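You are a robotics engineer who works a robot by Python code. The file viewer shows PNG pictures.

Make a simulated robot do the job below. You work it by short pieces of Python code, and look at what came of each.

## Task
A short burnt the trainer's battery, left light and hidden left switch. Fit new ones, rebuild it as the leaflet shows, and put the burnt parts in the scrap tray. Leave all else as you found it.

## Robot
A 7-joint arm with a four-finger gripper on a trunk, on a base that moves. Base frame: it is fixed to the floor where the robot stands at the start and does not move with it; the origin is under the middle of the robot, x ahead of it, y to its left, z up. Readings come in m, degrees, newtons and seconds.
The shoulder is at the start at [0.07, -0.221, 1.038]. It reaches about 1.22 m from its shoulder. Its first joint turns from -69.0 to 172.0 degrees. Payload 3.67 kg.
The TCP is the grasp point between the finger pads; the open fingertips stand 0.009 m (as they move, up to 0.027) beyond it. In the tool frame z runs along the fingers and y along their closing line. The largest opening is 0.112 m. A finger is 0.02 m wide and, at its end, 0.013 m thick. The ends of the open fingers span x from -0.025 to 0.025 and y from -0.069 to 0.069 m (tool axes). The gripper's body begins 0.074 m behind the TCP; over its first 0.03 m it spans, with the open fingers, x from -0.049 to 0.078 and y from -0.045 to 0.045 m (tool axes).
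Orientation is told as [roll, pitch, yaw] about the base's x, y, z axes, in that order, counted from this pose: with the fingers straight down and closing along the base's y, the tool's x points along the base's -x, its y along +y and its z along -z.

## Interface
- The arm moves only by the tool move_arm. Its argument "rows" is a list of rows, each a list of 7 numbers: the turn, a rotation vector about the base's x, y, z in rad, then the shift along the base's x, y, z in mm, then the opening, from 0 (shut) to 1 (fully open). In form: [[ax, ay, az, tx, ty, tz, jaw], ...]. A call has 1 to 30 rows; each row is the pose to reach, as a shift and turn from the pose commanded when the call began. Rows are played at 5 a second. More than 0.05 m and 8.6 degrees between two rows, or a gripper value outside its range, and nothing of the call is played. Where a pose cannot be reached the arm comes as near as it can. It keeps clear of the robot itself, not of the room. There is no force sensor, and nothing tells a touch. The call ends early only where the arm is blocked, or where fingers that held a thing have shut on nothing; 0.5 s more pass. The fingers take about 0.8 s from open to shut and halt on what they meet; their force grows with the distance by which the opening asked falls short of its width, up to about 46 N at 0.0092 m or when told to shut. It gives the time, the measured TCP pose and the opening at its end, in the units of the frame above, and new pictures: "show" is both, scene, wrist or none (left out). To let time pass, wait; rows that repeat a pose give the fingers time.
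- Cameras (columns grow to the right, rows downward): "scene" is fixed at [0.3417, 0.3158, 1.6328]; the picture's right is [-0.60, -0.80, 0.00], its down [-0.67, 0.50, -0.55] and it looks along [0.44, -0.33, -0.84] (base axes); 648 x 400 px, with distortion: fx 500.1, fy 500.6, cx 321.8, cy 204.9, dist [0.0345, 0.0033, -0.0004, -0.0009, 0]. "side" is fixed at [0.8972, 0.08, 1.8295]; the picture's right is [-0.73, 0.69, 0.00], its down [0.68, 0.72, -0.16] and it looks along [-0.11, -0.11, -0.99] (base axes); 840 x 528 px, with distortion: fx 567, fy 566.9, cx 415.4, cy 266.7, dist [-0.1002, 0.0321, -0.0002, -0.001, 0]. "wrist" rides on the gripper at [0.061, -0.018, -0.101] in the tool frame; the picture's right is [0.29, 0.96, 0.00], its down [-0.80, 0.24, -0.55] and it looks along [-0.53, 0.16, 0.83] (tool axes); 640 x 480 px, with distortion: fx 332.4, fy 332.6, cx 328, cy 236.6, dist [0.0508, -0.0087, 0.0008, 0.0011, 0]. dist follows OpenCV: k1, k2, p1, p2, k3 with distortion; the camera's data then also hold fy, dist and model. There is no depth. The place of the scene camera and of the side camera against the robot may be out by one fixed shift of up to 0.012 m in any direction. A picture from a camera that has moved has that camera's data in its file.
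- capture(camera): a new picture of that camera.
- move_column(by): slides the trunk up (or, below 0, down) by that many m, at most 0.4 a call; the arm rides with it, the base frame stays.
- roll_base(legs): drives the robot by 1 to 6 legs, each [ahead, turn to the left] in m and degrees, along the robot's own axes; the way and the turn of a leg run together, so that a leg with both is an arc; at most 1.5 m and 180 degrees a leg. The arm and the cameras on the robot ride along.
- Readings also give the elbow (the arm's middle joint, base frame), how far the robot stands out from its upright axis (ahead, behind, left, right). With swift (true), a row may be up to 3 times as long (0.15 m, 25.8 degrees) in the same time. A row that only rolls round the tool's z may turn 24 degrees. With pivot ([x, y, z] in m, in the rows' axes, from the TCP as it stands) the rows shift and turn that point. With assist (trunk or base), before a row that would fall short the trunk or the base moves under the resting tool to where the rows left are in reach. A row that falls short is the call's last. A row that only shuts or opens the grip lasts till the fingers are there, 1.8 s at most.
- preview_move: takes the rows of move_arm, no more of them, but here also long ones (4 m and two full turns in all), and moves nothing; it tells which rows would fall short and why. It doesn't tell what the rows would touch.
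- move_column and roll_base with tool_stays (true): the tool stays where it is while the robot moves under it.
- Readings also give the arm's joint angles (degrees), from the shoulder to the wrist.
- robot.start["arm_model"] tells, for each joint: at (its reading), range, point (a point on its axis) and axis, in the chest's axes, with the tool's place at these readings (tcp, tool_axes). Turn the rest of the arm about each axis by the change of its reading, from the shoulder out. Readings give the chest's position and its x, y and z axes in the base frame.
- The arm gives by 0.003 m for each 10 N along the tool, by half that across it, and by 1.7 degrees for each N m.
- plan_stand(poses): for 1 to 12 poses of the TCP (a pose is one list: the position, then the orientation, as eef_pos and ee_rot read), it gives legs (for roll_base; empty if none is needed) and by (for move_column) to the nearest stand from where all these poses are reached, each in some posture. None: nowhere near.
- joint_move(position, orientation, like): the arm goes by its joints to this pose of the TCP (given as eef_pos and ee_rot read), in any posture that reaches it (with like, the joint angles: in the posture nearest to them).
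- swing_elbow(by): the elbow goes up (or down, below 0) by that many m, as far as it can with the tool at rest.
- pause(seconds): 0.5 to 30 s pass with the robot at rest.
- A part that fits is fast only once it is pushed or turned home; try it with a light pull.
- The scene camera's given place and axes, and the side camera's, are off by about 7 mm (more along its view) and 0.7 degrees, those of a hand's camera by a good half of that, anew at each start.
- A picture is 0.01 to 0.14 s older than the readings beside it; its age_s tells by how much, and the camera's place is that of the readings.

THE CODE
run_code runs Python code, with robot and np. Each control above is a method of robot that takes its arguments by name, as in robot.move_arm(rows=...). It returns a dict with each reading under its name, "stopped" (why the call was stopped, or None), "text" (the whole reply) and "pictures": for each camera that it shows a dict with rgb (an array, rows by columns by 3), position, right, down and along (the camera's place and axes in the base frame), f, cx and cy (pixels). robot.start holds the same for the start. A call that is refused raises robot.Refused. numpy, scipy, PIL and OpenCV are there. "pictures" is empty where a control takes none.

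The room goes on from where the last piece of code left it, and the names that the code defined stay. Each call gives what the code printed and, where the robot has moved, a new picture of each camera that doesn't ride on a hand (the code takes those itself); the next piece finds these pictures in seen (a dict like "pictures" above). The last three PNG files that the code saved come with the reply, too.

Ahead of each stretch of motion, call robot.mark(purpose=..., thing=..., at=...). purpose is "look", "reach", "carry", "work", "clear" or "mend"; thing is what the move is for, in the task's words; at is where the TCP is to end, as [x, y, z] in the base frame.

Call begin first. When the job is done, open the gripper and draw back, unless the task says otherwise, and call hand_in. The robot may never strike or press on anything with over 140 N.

Request:
begin()

```text
The code runs in /workdir/runs/start0.
clock: 0.0
eef_pos: [0.6938, -0.2366, 0.9924]
ee_rot: [0.0, 0.0, 0.0]
opening: 0.112
joint angles: [156.5, 9.2, 5.7, 107.9, -14.0, -50.1, 10.7]
elbow: [0.3054, -0.3026, 1.4944]
trunk travel left (down, up): [-0.486, 0.354]
robot x, y, heading: [-0.001, -0.0004, 0.0]
stands out: [0.755, 0.28, 0.3, 0.371]
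chest position: [0.0006, -0.0, 1.0379]
chest axes: [[1.0, 0.0, -0.0002], [0.0, 1.0, 0.0003], [0.0002, -0.0003, 1.0]]
at 0 s; pictures: scene, side
```

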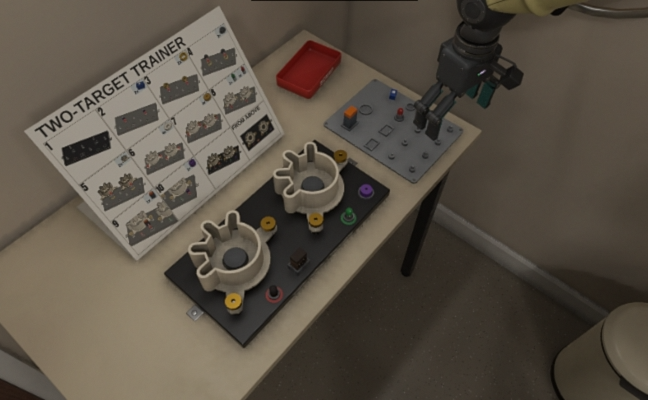

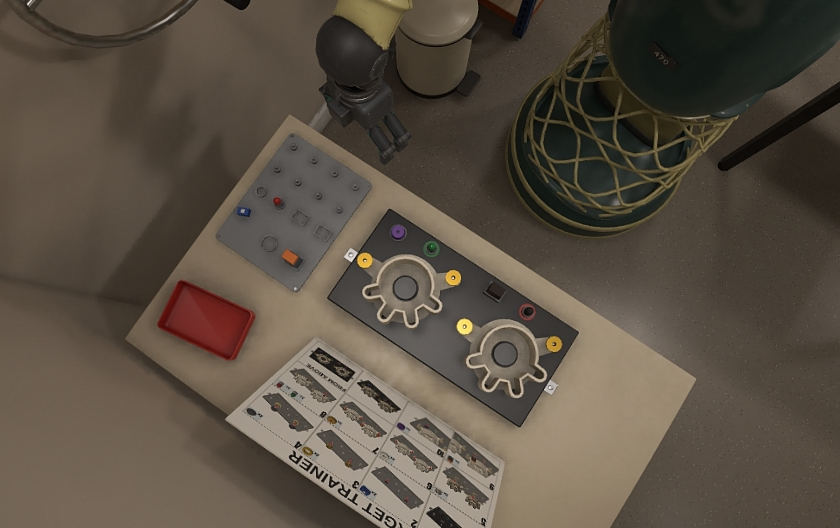

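```python
import numpy as np, cv2
from PIL import Image
S=robot.start
print(S.keys())
print(S['text'])
print(S['arm_model'])
for k,v in S['pictures'].items():
    print(k,{a:b for a,b in v.items() if a!='rgb'}, v['rgb'].shape)
def save(name,rgb,box=None,sc=1):
    im=Image.fromarray(rgb)
    if box is not None: im=im.crop(box)
    if sc!=1: im=im.resize((int(im.width*sc),int(im.height*sc)),Image.LANCZOS)
    im.save(name)
sc=S['pictures']['scene']['rgb']; sd=S['pictures']['side']['rgb']
save('a.png',sc,(20,0,300,270),4.5)
save('b.png',sd,(200,110,600,440),3.2)
w=robot.capture(camera='wrist')
print({a:b for a,b in w['pictures']['wrist'].items() if a!='rgb'})
save('c.png',w['pictures']['wrist']['rgb'],None,2)
```

```text
dict_keys(['stopped', 'text', 'clock', 'eef_pos', 'ee_rot', 'opening', 'joint angles', 'elbow', 'trunk travel left (down, up)', 'robot x, y, heading', 'stands out', 'chest position', 'chest axes', 'pictures', 'arm_model'])
clock: 0.0
eef_pos: [0.6938, -0.2366, 0.9924]
ee_rot: [0.0, 0.0, 0.0]
opening: 0.112
joint angles: [156.5, 9.2, 5.7, 107.9, -14.0, -50.1, 10.7]
elbow: [0.3054, -0.3026, 1.4944]
trunk travel left (down, up): [-0.486, 0.354]
robot x, y, heading: [-0.001, -0.0004, 0.0]
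stands out: [0.755, 0.28, 0.3, 0.371]
chest position: [0.0006, -0.0, 1.0379]
chest axes: [[1.0, 0.0, -0.0002], [0.0, 1.0, 0.0003], [0.0002, -0.0003, 1.0]]
{'at': [156.52, 9.24, 5.7, 107.9, -14.04, -50.08, 10.69], 'range': [[-66.0, 170.0], [-23.0, 147.0], [-147.0, 147.0], [2.0, 144.0], [-164.0, 164.0], [-115.0, 115.0], [-172.0, 172.0]], 'point': [[0.0698, -0.1358, 0.0001], [0.0698, -0.2211, 0.0002], [0.1312, -0.2461, 0.1414], [0.3078, -0.3009, 0.457], [0.4476, -0.2835, 0.3857], [0.6937, -0.237, 0.1763], [0.6937, -0.237, 0.1213]], 'axis': [[0.0, -1.0, 0.0003], [0.9173, -0.0001, -0.3982], [0.3931, -0.1602, 0.9054], [-0.0275, 0.9822, 0.1857], [0.7538, 0.1424, -0.6415], [0.1859, -0.9826, 0.0004], [0.0003, -0.0004, -1.0]], 'slides': [False, False, False, False, False, False, False], 'tcp': [0.6937, -0.2371, -0.0452], 'tool_axes': [[-1.0, -0.0003, -0.0003], [-0.0003, 1.0, -0.0004], [0.0003, -0.0004, -1.0]]}
scene {'position': array([0.3417, 0.3158, 1.6328]), 'right': array([-0.5971, -0.8022,  0.    ]), 'down': array([-0.6718,  0.5   , -0.5465]), 'along': array([ 0.4384, -0.3263, -0.8374]), 'f': 500.1, 'cx': 321.8, 'cy': 204.9, 'fy': 500.6, 'dist': array([ 0.0345,  0.0033, -0.0004, -0.0009,  0.    ]), 'model': 'radial', 'age_s': 0.033} (400, 648, 3)
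wrist {'position': array([ 0.6322, -0.2558,  1.0933]), 'right': array([-2.881e-01,  9.576e-01, -4.000e-04]), 'down': array([0.7973, 0.2402, 0.5537]), 'along': array([ 0.5303,  0.1592, -0.8328]), 'f': 332.4, 'cx': 328.0, 'cy': 236.6, 'fy': 332.6, 'dist': array([ 0.0508, -0.0087,  0.0008,  0.0011,  0.    ]), 'model': 'radial', 'age_s': 0.021} (480, 640, 3)
side {'position': array([0.8972, 0.08  , 1.8295]), 'right': array([-0.7261,  0.6876,  0.    ]), 'down': array([ 0.6791,  0.7171, -0.1571]), 'along': array([-0.108 , -0.1141, -0.9876]), 'f': 567.0, 'cx': 415.4, 'cy': 266.7, 'fy': 566.9, 'dist': array([-0.1002,  0.0321, -0.0002, -0.001 ,  0.    ]), 'model': 'radial', 'age_s': 0.029} (528, 840, 3)
{'position': array([ 0.6322, -0.2558,  1.0933]), 'right': array([-2.881e-01,  9.576e-01, -4.000e-04]), 'down': array([0.7973, 0.2402, 0.5537]), 'along': array([ 0.5303,  0.1592, -0.8328]), 'f': 332.4, 'cx': 328.0, 'cy': 236.6, 'fy': 332.6, 'dist': array([ 0.0508, -0.0087,  0.0008,  0.0011,  0.    ]), 'model': 'radial', 'age_s': 0.021}
at 0 s; pictures: a.png, b.png, c.png
```

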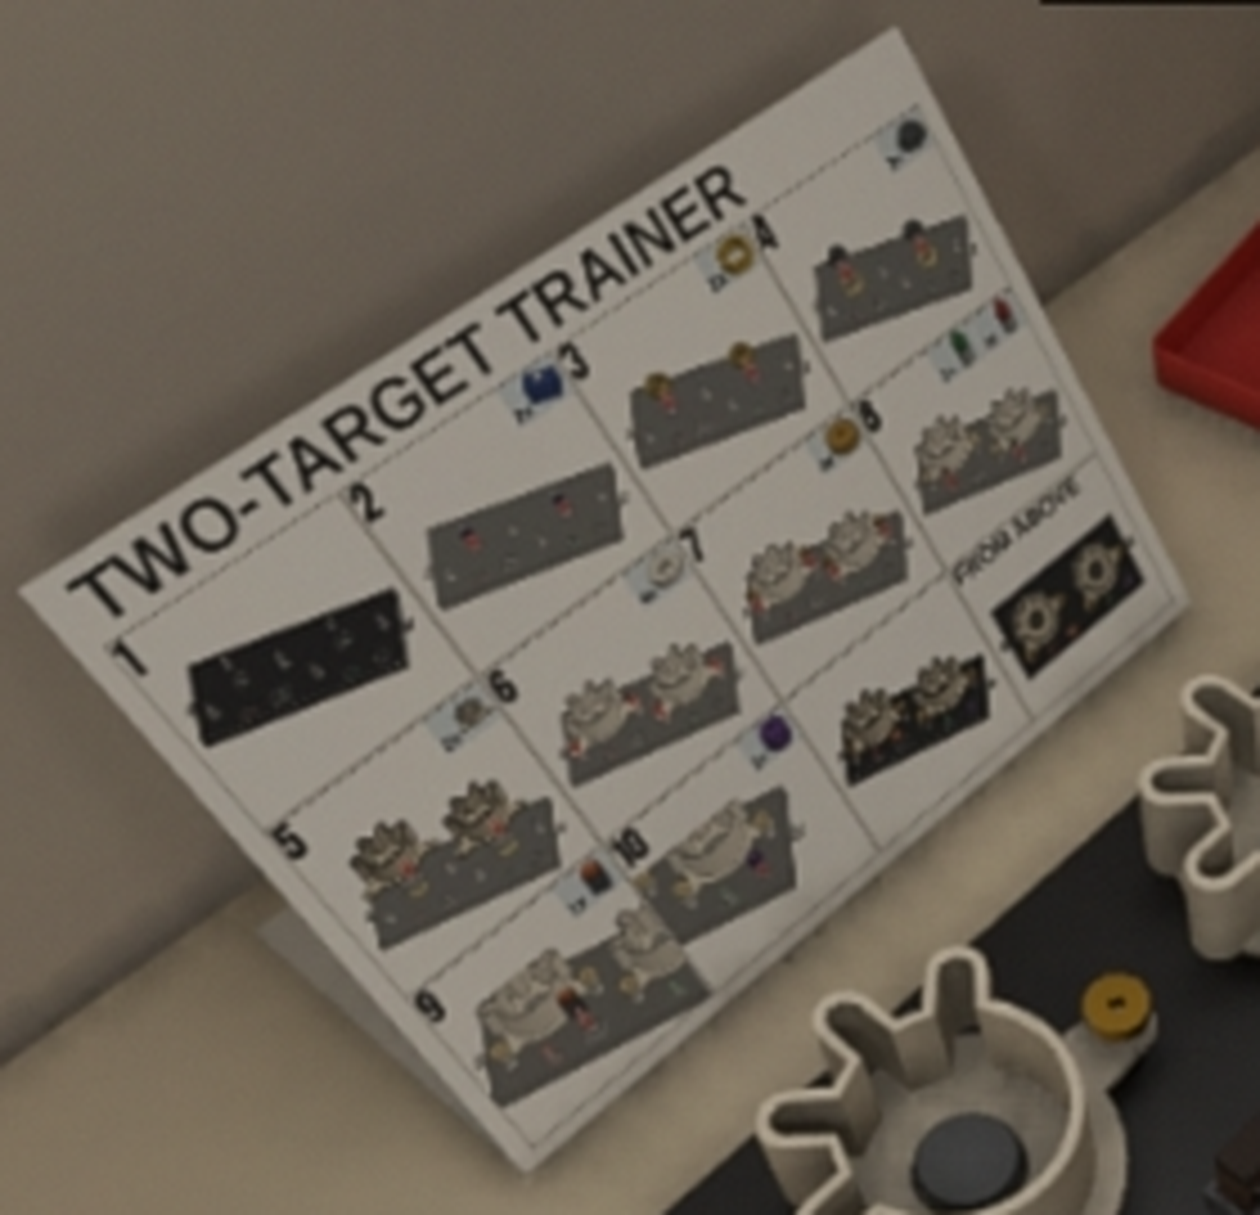

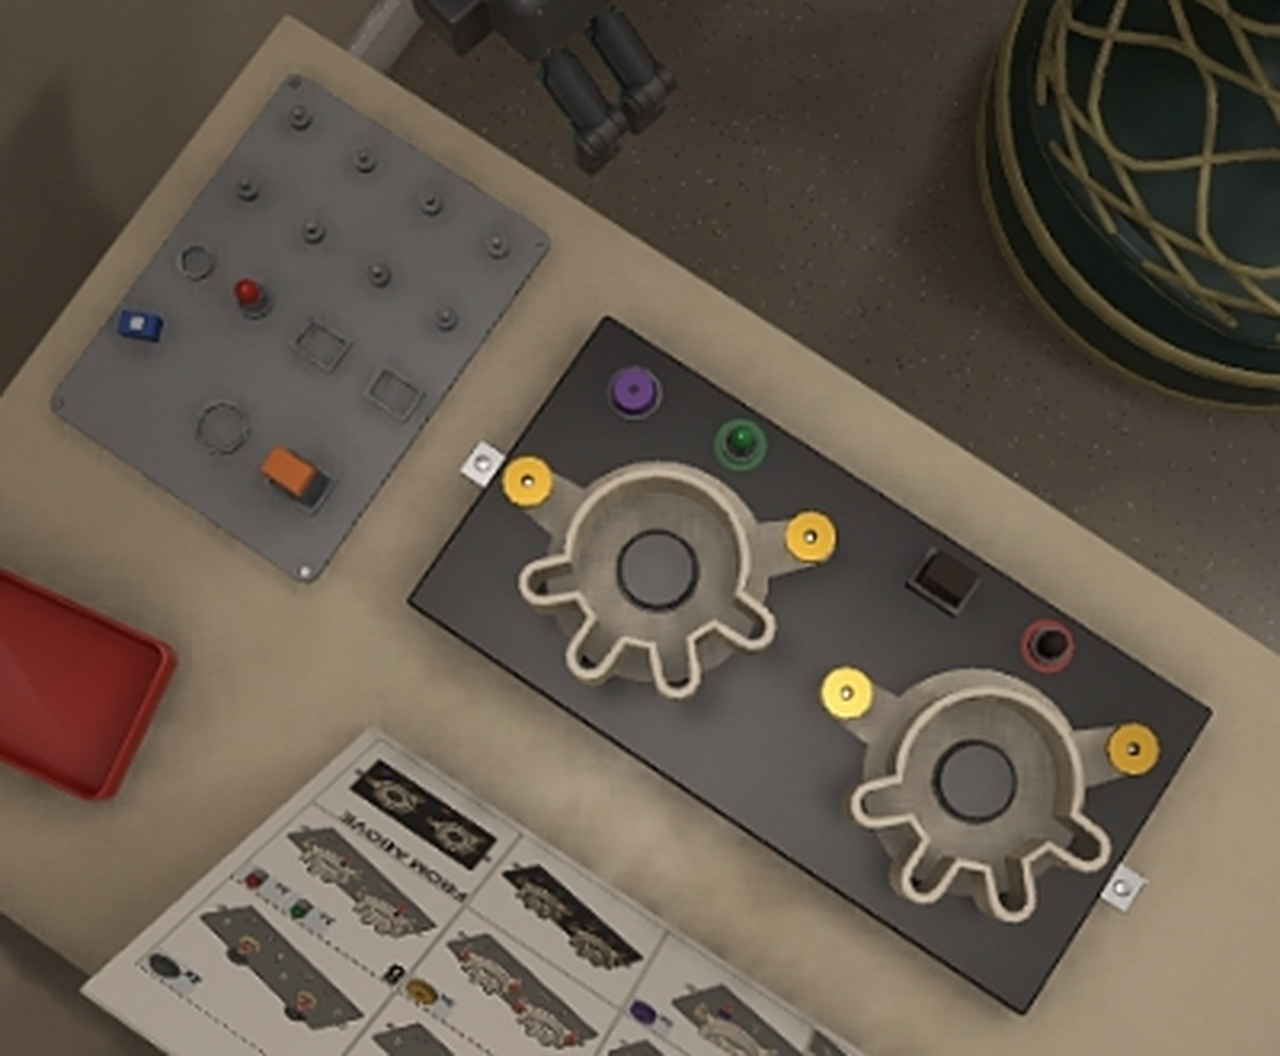

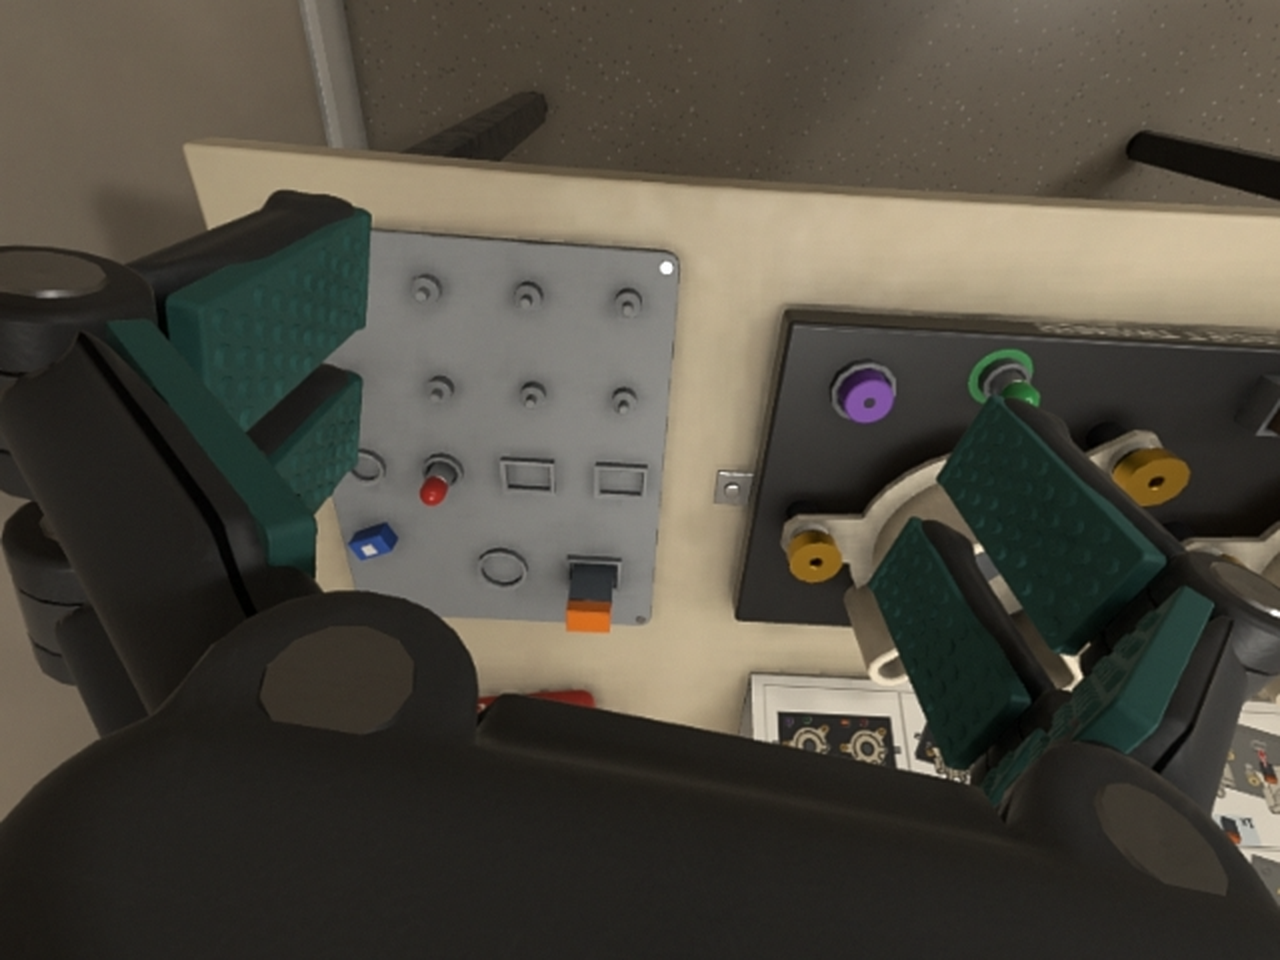

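```python
import time, datetime
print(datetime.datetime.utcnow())
def avg(cam,n=8):
    ims=[];p=None
    for i in range(n):
        p=robot.capture(camera=cam)['pictures'][cam]; ims.append(p['rgb'].astype(np.float32))
    q=dict(p); q['rgb']=np.clip(np.mean(ims,0)+.5,0,255).astype(np.uint8); return q
t=time.time()
SC0=avg('scene',12); SD0=avg('side',12); W0=avg('wrist',8)
print(time.time()-t)
def gam(rgb,g=0.7,k=1.0): return np.clip(255*k*(rgb/255.)**g,0,255).astype(np.uint8)
# rectify leaflet
def rect(rgb,pts,w,h):
    H=cv2.getPerspectiveTransform(np.float32(pts),np.float32([[0,0],[w,0],[w,h],[0,h]]))
    return cv2.warpPerspective(rgb,H,(w,h),flags=cv2.INTER_LANCZOS4)
a=rect(SC0['rgb'],[[24,131],[219,6],[284,134],[137,261]],1500,1100)
save('a.png',gam(a,0.9,1.4))
b=np.ascontiguousarray(SD0['rgb'][::-1,::-1])
save('b.png',gam(b,0.9,1.3),(840-520,0,840-220,200),5)
save('c.png',gam(SC0['rgb'],0.8,1.2),(150,130,400,350),5.5)
print(robot.capture(camera='scene')['clock'])
```

```text
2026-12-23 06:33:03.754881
14.341717958450317
Traceback (most recent call last):
  File "code2", line 22, in <module>
    print(robot.capture(camera='scene')['clock'])
          ~~~~~~~~~~~~~~~~~~~~~~~~~~~~~^^^^^^^^^
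KeyError: 'clock'
at 0 s; pictures: a.png, b.png, c.png
```

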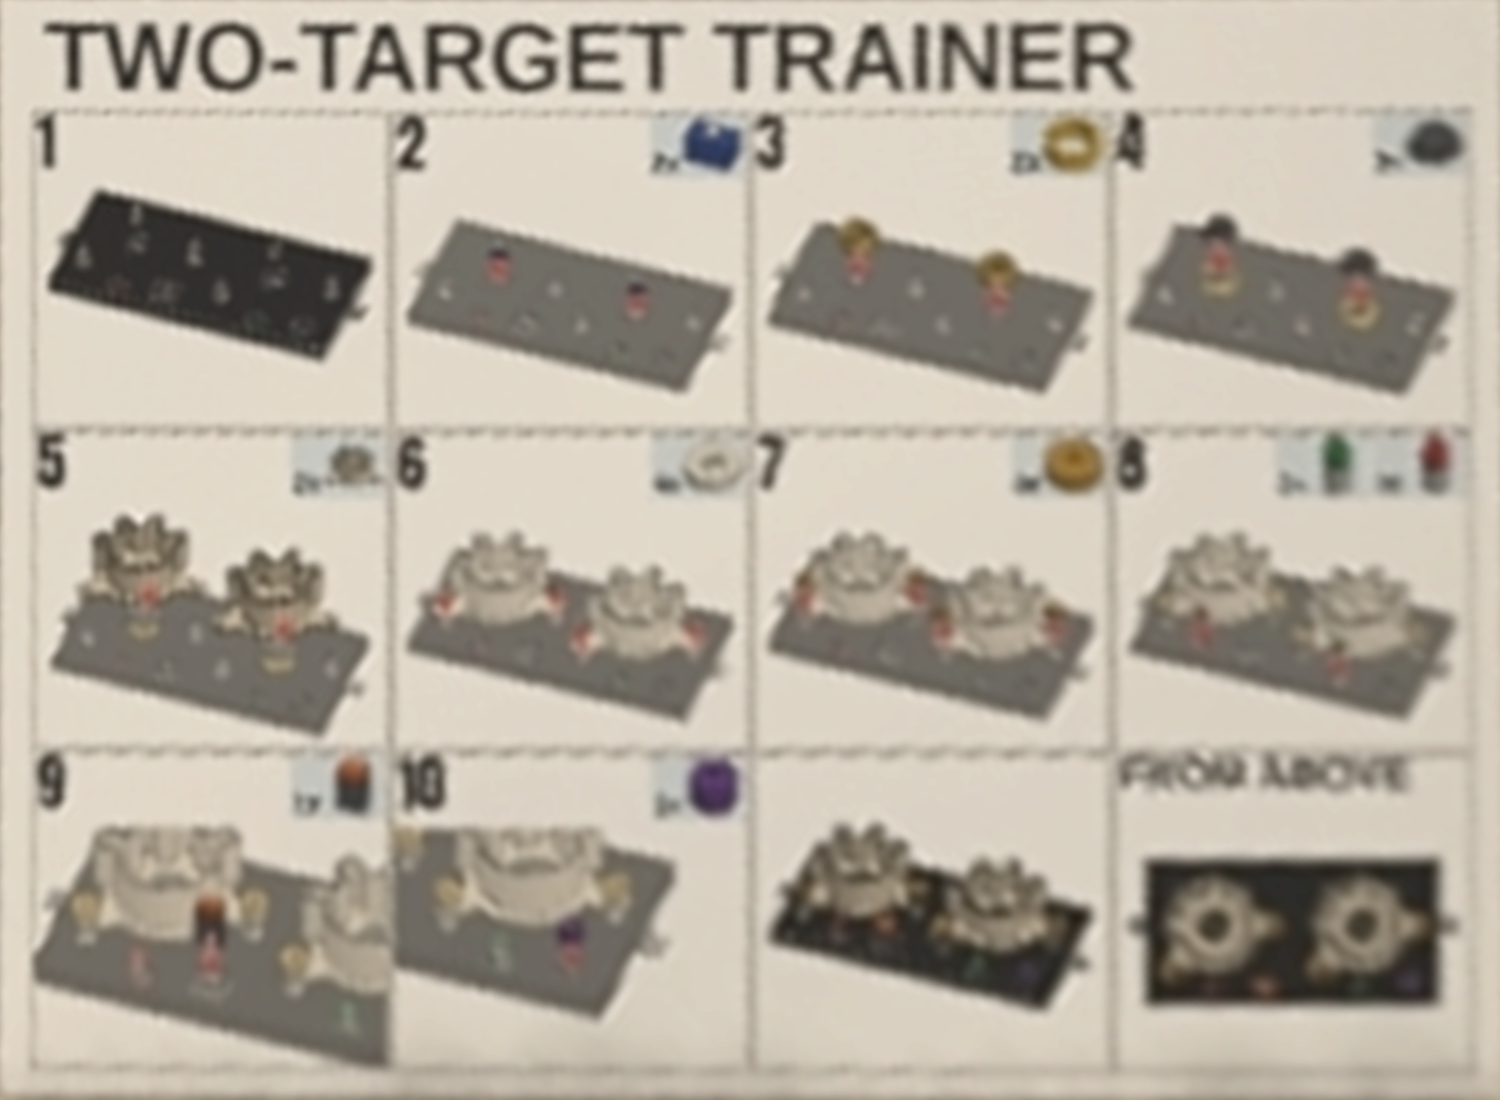

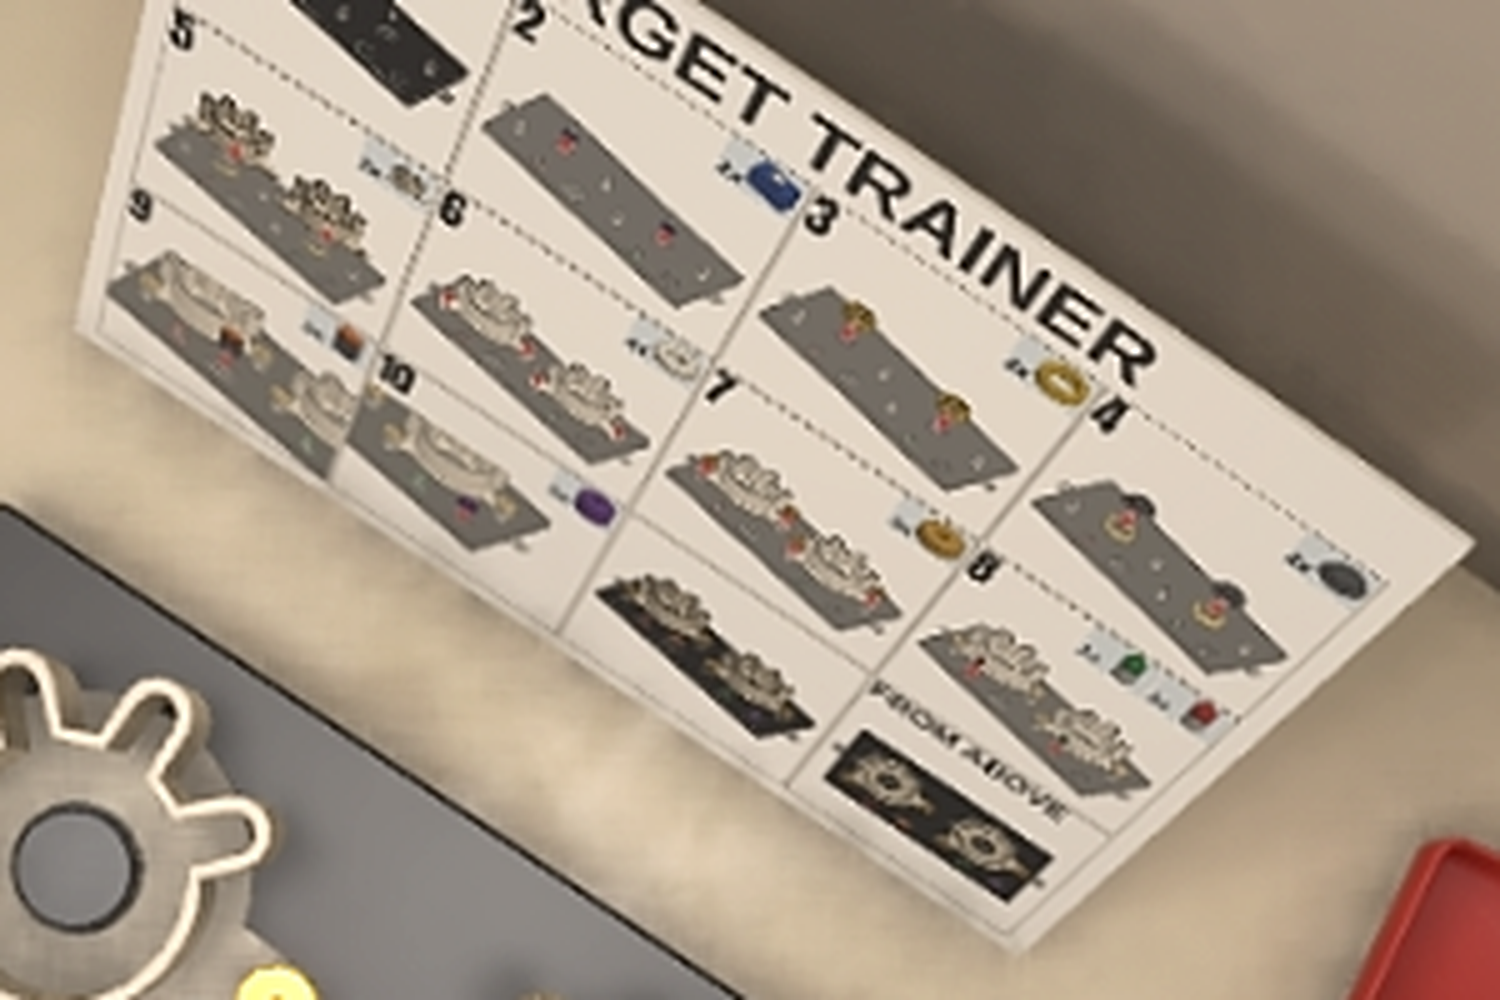

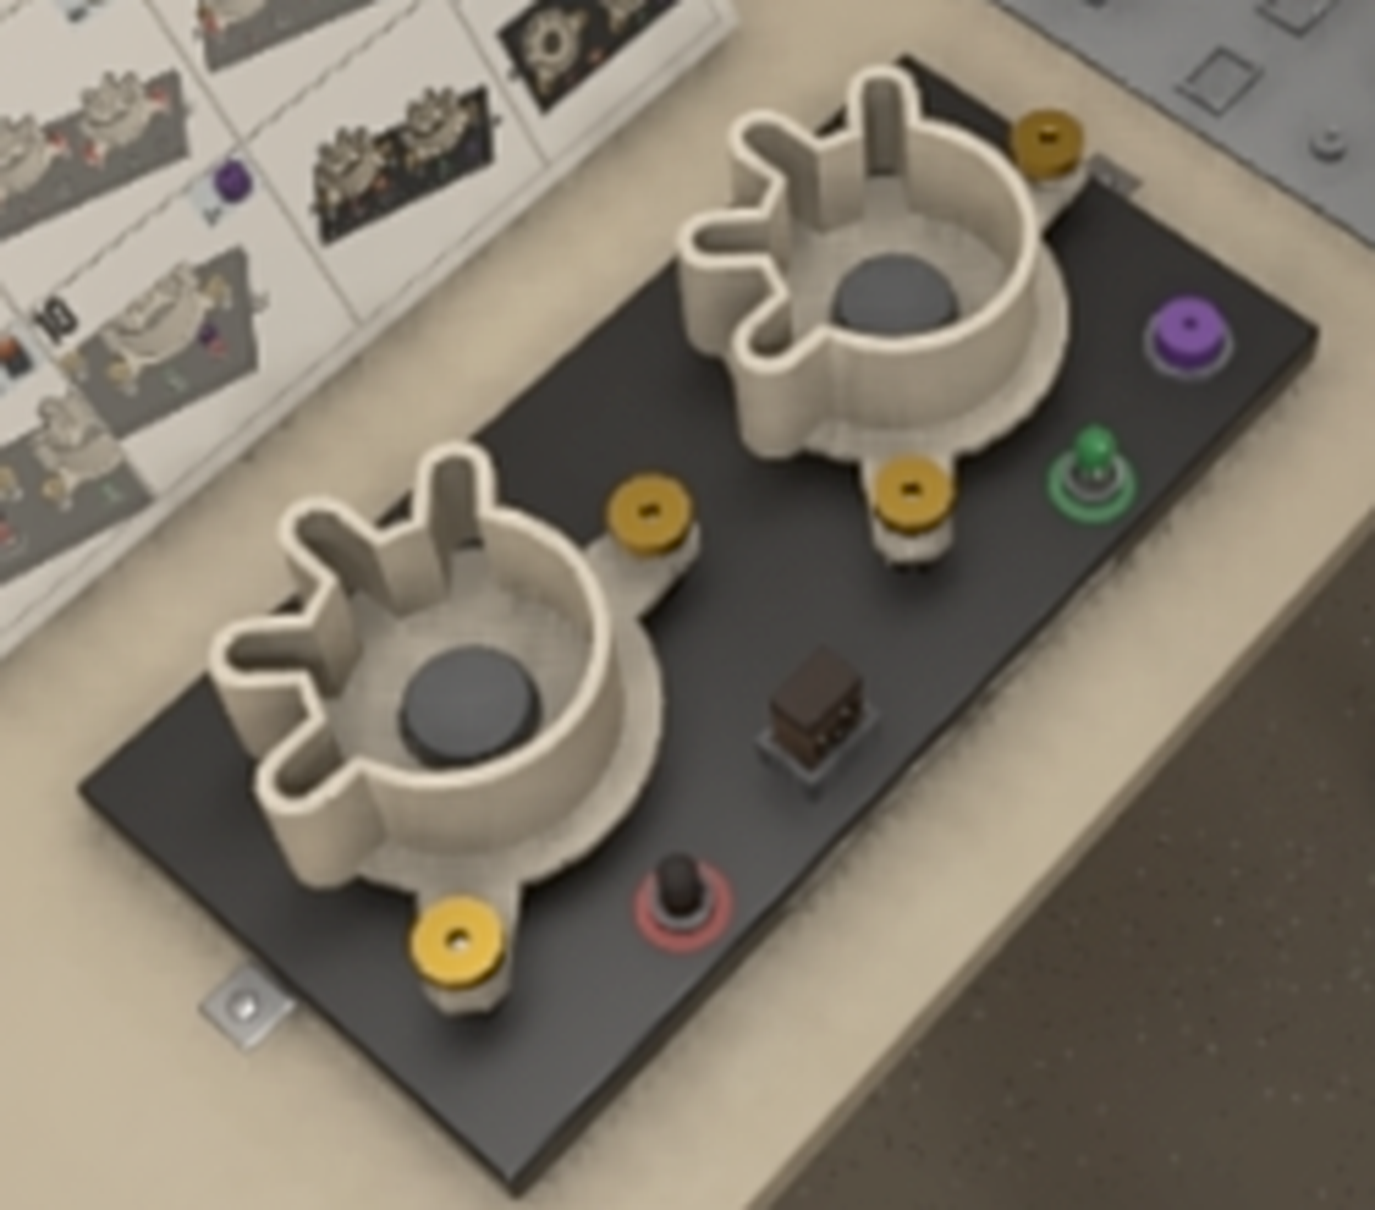

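```python
from PIL import ImageDraw, ImageFont
from scipy.spatial.transform import Rotation as Rot
from scipy.optimize import least_squares
np.set_printoptions(precision=4,suppress=True,linewidth=160)
def Kd(c): return np.array([[c['f'],0,c['cx']],[0,c['fy'],c['cy']],[0,0,1.]]), np.array(c['dist'],float)
def RC(c):
    R=np.array([c['right'],c['down'],c['along']],float)
    u,s,vt=np.linalg.svd(R); return u@vt
def proj(c,P):
    P=np.atleast_2d(np.array(P,float)); X=(P-c['position'])@RC(c).T
    x=X[:,0]/X[:,2]; y=X[:,1]/X[:,2]; k1,k2,p1,p2,k3=c['dist']; r2=x*x+y*y
    d=1+k1*r2+k2*r2*r2+k3*r2**3
    xd=x*d+2*p1*x*y+p2*(r2+2*x*x); yd=y*d+p1*(r2+2*y*y)+2*p2*x*y
    return np.c_[c['f']*xd+c['cx'],c['fy']*yd+c['cy']]
def ray(c,uv):
    K,D=Kd(c); p=cv2.undistortPointsIter(np.array(uv,float).reshape(-1,1,2),K,D,None,None,(cv2.TERM_CRITERIA_COUNT,30,1e-9)).reshape(-1,2)
    d=np.c_[p,np.ones(len(p))]@RC(c); d/=np.linalg.norm(d,axis=1)[:,None]
    return d[0] if np.ndim(uv)==1 else d
def onz(c,uv,z):
    d=ray(c,uv); t=(z-c['position'][2])/d[...,2]; return c['position']+d*np.array(t)[...,None]
def tri(obs):
    A=np.zeros((3,3));b=np.zeros(3)
    for c,uv in obs:
        d=ray(c,uv);M=np.eye(3)-np.outer(d,d);A+=M;b+=M@c['position']
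    P=np.linalg.solve(A,b)
    return P,[np.round(proj(c,P)[0]-uv,1) for c,uv in obs]
def zoom(name,c,box,sc,g=0.8,k=1.15,step=10,pts=None,lines=None):
    rgb=c['rgb'] if isinstance(c,dict) else c
    x0,y0,x1,y1=box
    im=Image.fromarray(gam(rgb,g,k)).crop(box).resize((int((x1-x0)*sc),int((y1-y0)*sc)),Image.BICUBIC)
    d=ImageDraw.Draw(im)
    f=lambda u,v:((u-x0+.5)*sc,(v-y0+.5)*sc)
    for u in range((x0+step-1)//step*step,x1,step):
        X=f(u,0)[0]; d.line([(X,0),(X,8)],fill=(0,255,255)); d.text((X+2,8),str(u),fill=(0,255,255))
        for v in range((y0+step-1)//step*step,y1,step):
            Y=f(0,v)[1]; d.ellipse([X-1,Y-1,X+1,Y+1],fill=(0,255,255))
    for v in range((y0+step-1)//step*step,y1,step):
        Y=f(0,v)[1]; d.line([(0,Y),(8,Y)],fill=(0,255,255)); d.text((10,Y-5),str(v),fill=(0,255,255))
    if pts is not None:
        for u,v in pts:
            X,Y=f(u,v); d.line([(X-5,Y),(X+5,Y)],fill=(255,0,255)); d.line([(X,Y-5),(X,Y+5)],fill=(255,0,255))
    if lines is not None:
        for L in lines:
            d.line([f(u,v) for u,v in L],fill=(0,255,0))
    if name: im.save(name)
    return im
zoom('a.png',SD0,(320,195,590,435),5)
zoom('b.png',SD0,(150,105,385,370),5)
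zoom('c.png',SC0,(270,25,490,190),6)
```

```text
at 0 s; pictures: a.png, b.png, c.png
```

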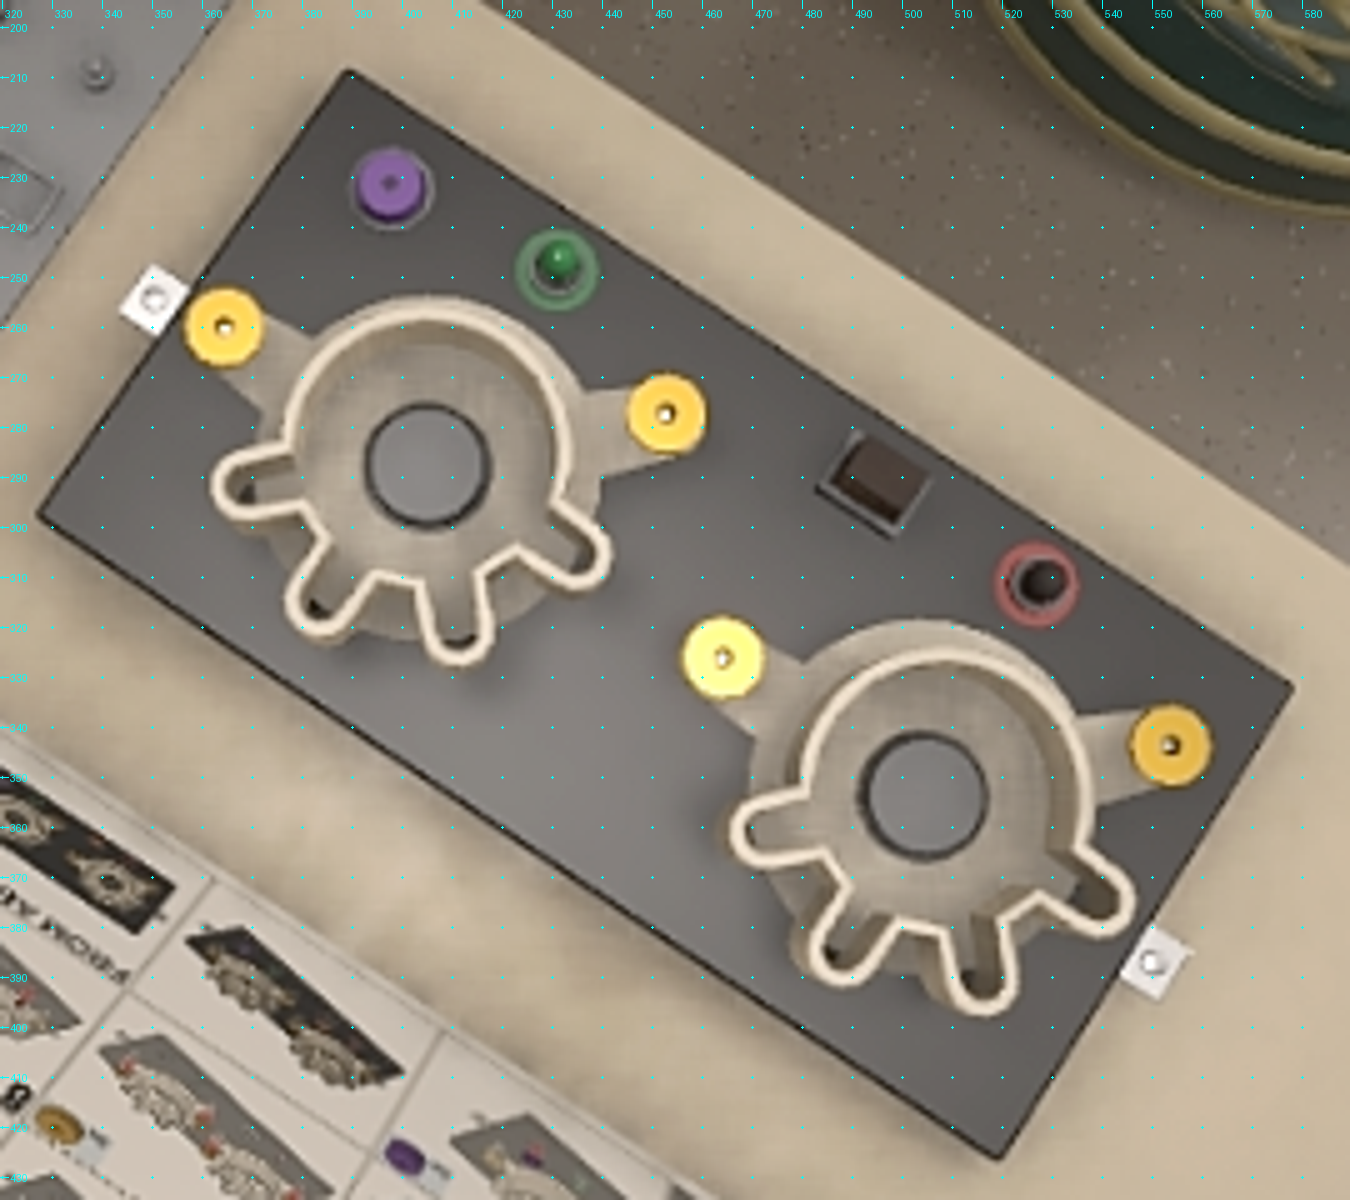

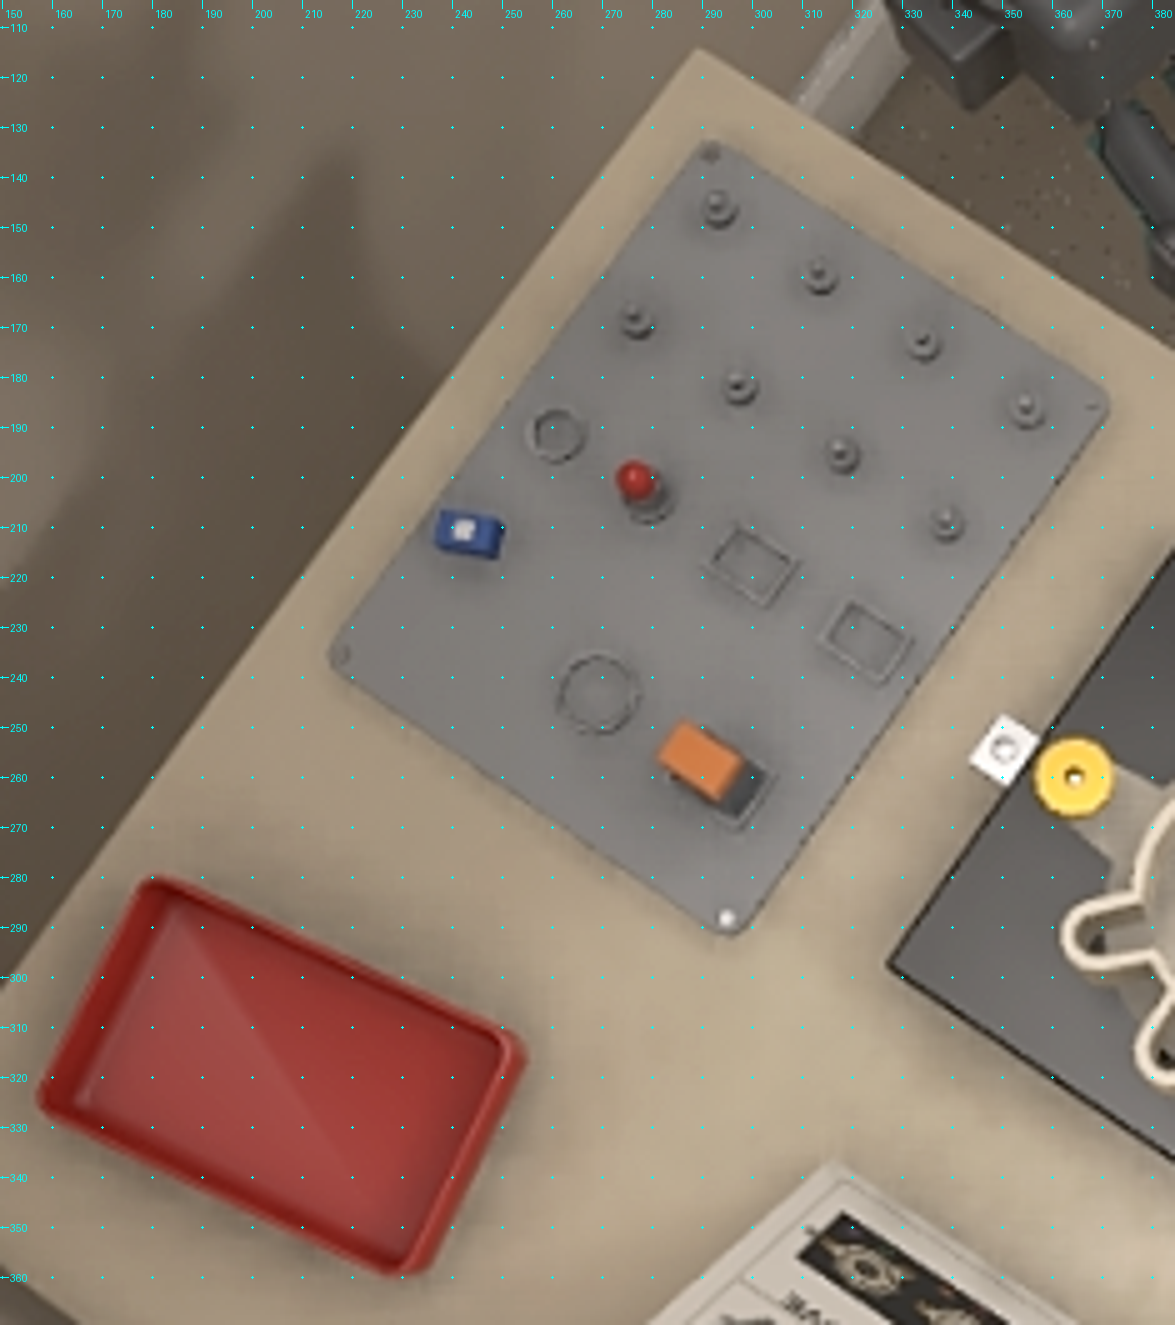

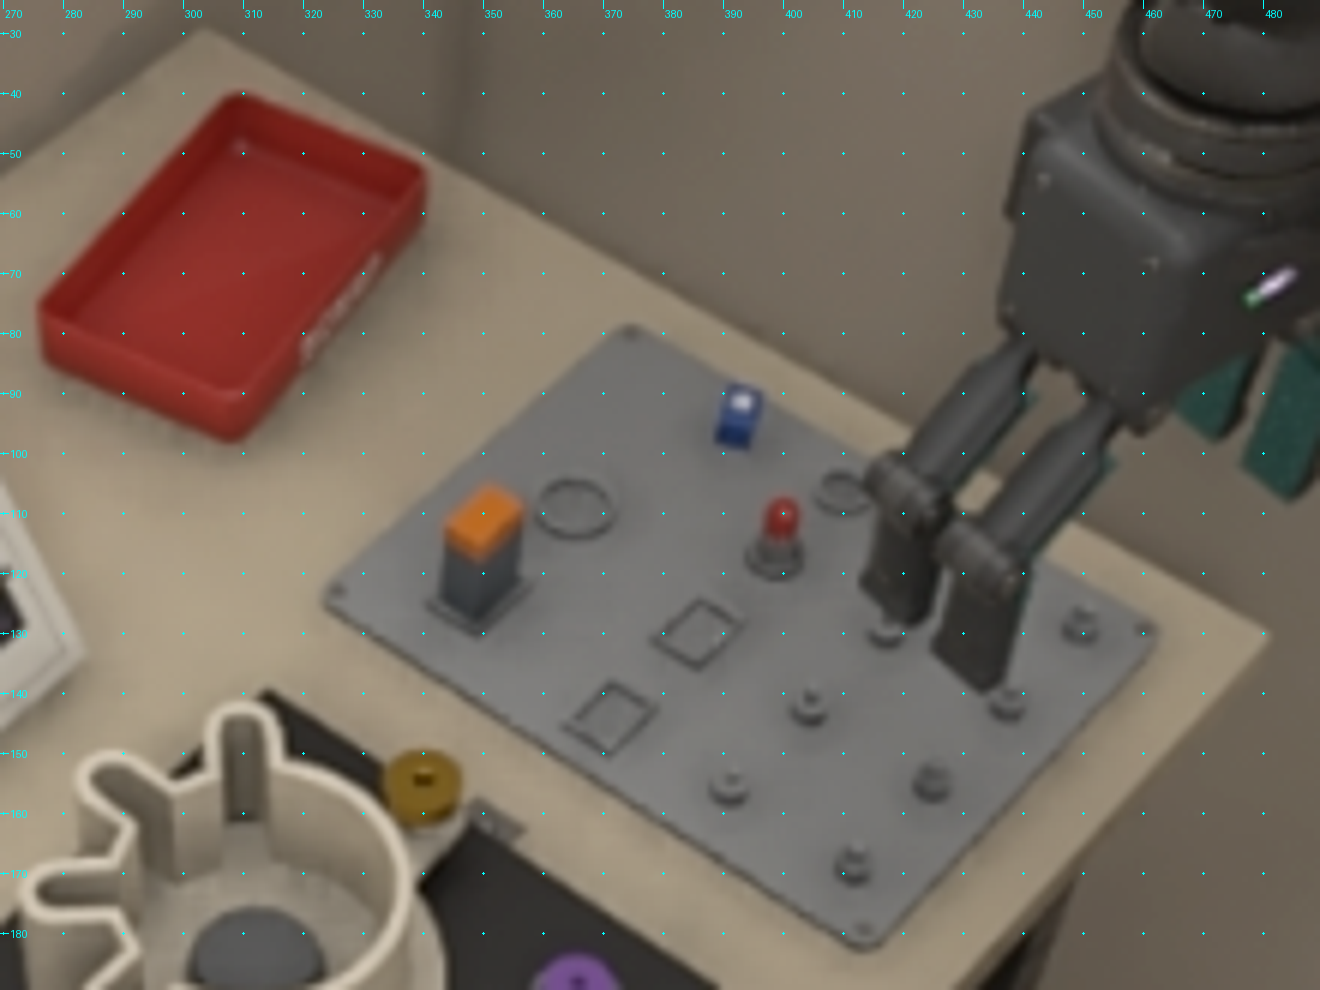

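```python
zoom('a.png',SC0,(155,130,400,350),5.5)
zoom('b.png',W0,(160,105,400,330),5.5)
zoom('c.png',W0,(350,140,640,350),5)
```

```text
at 0 s; pictures: a.png, b.png, c.png
```

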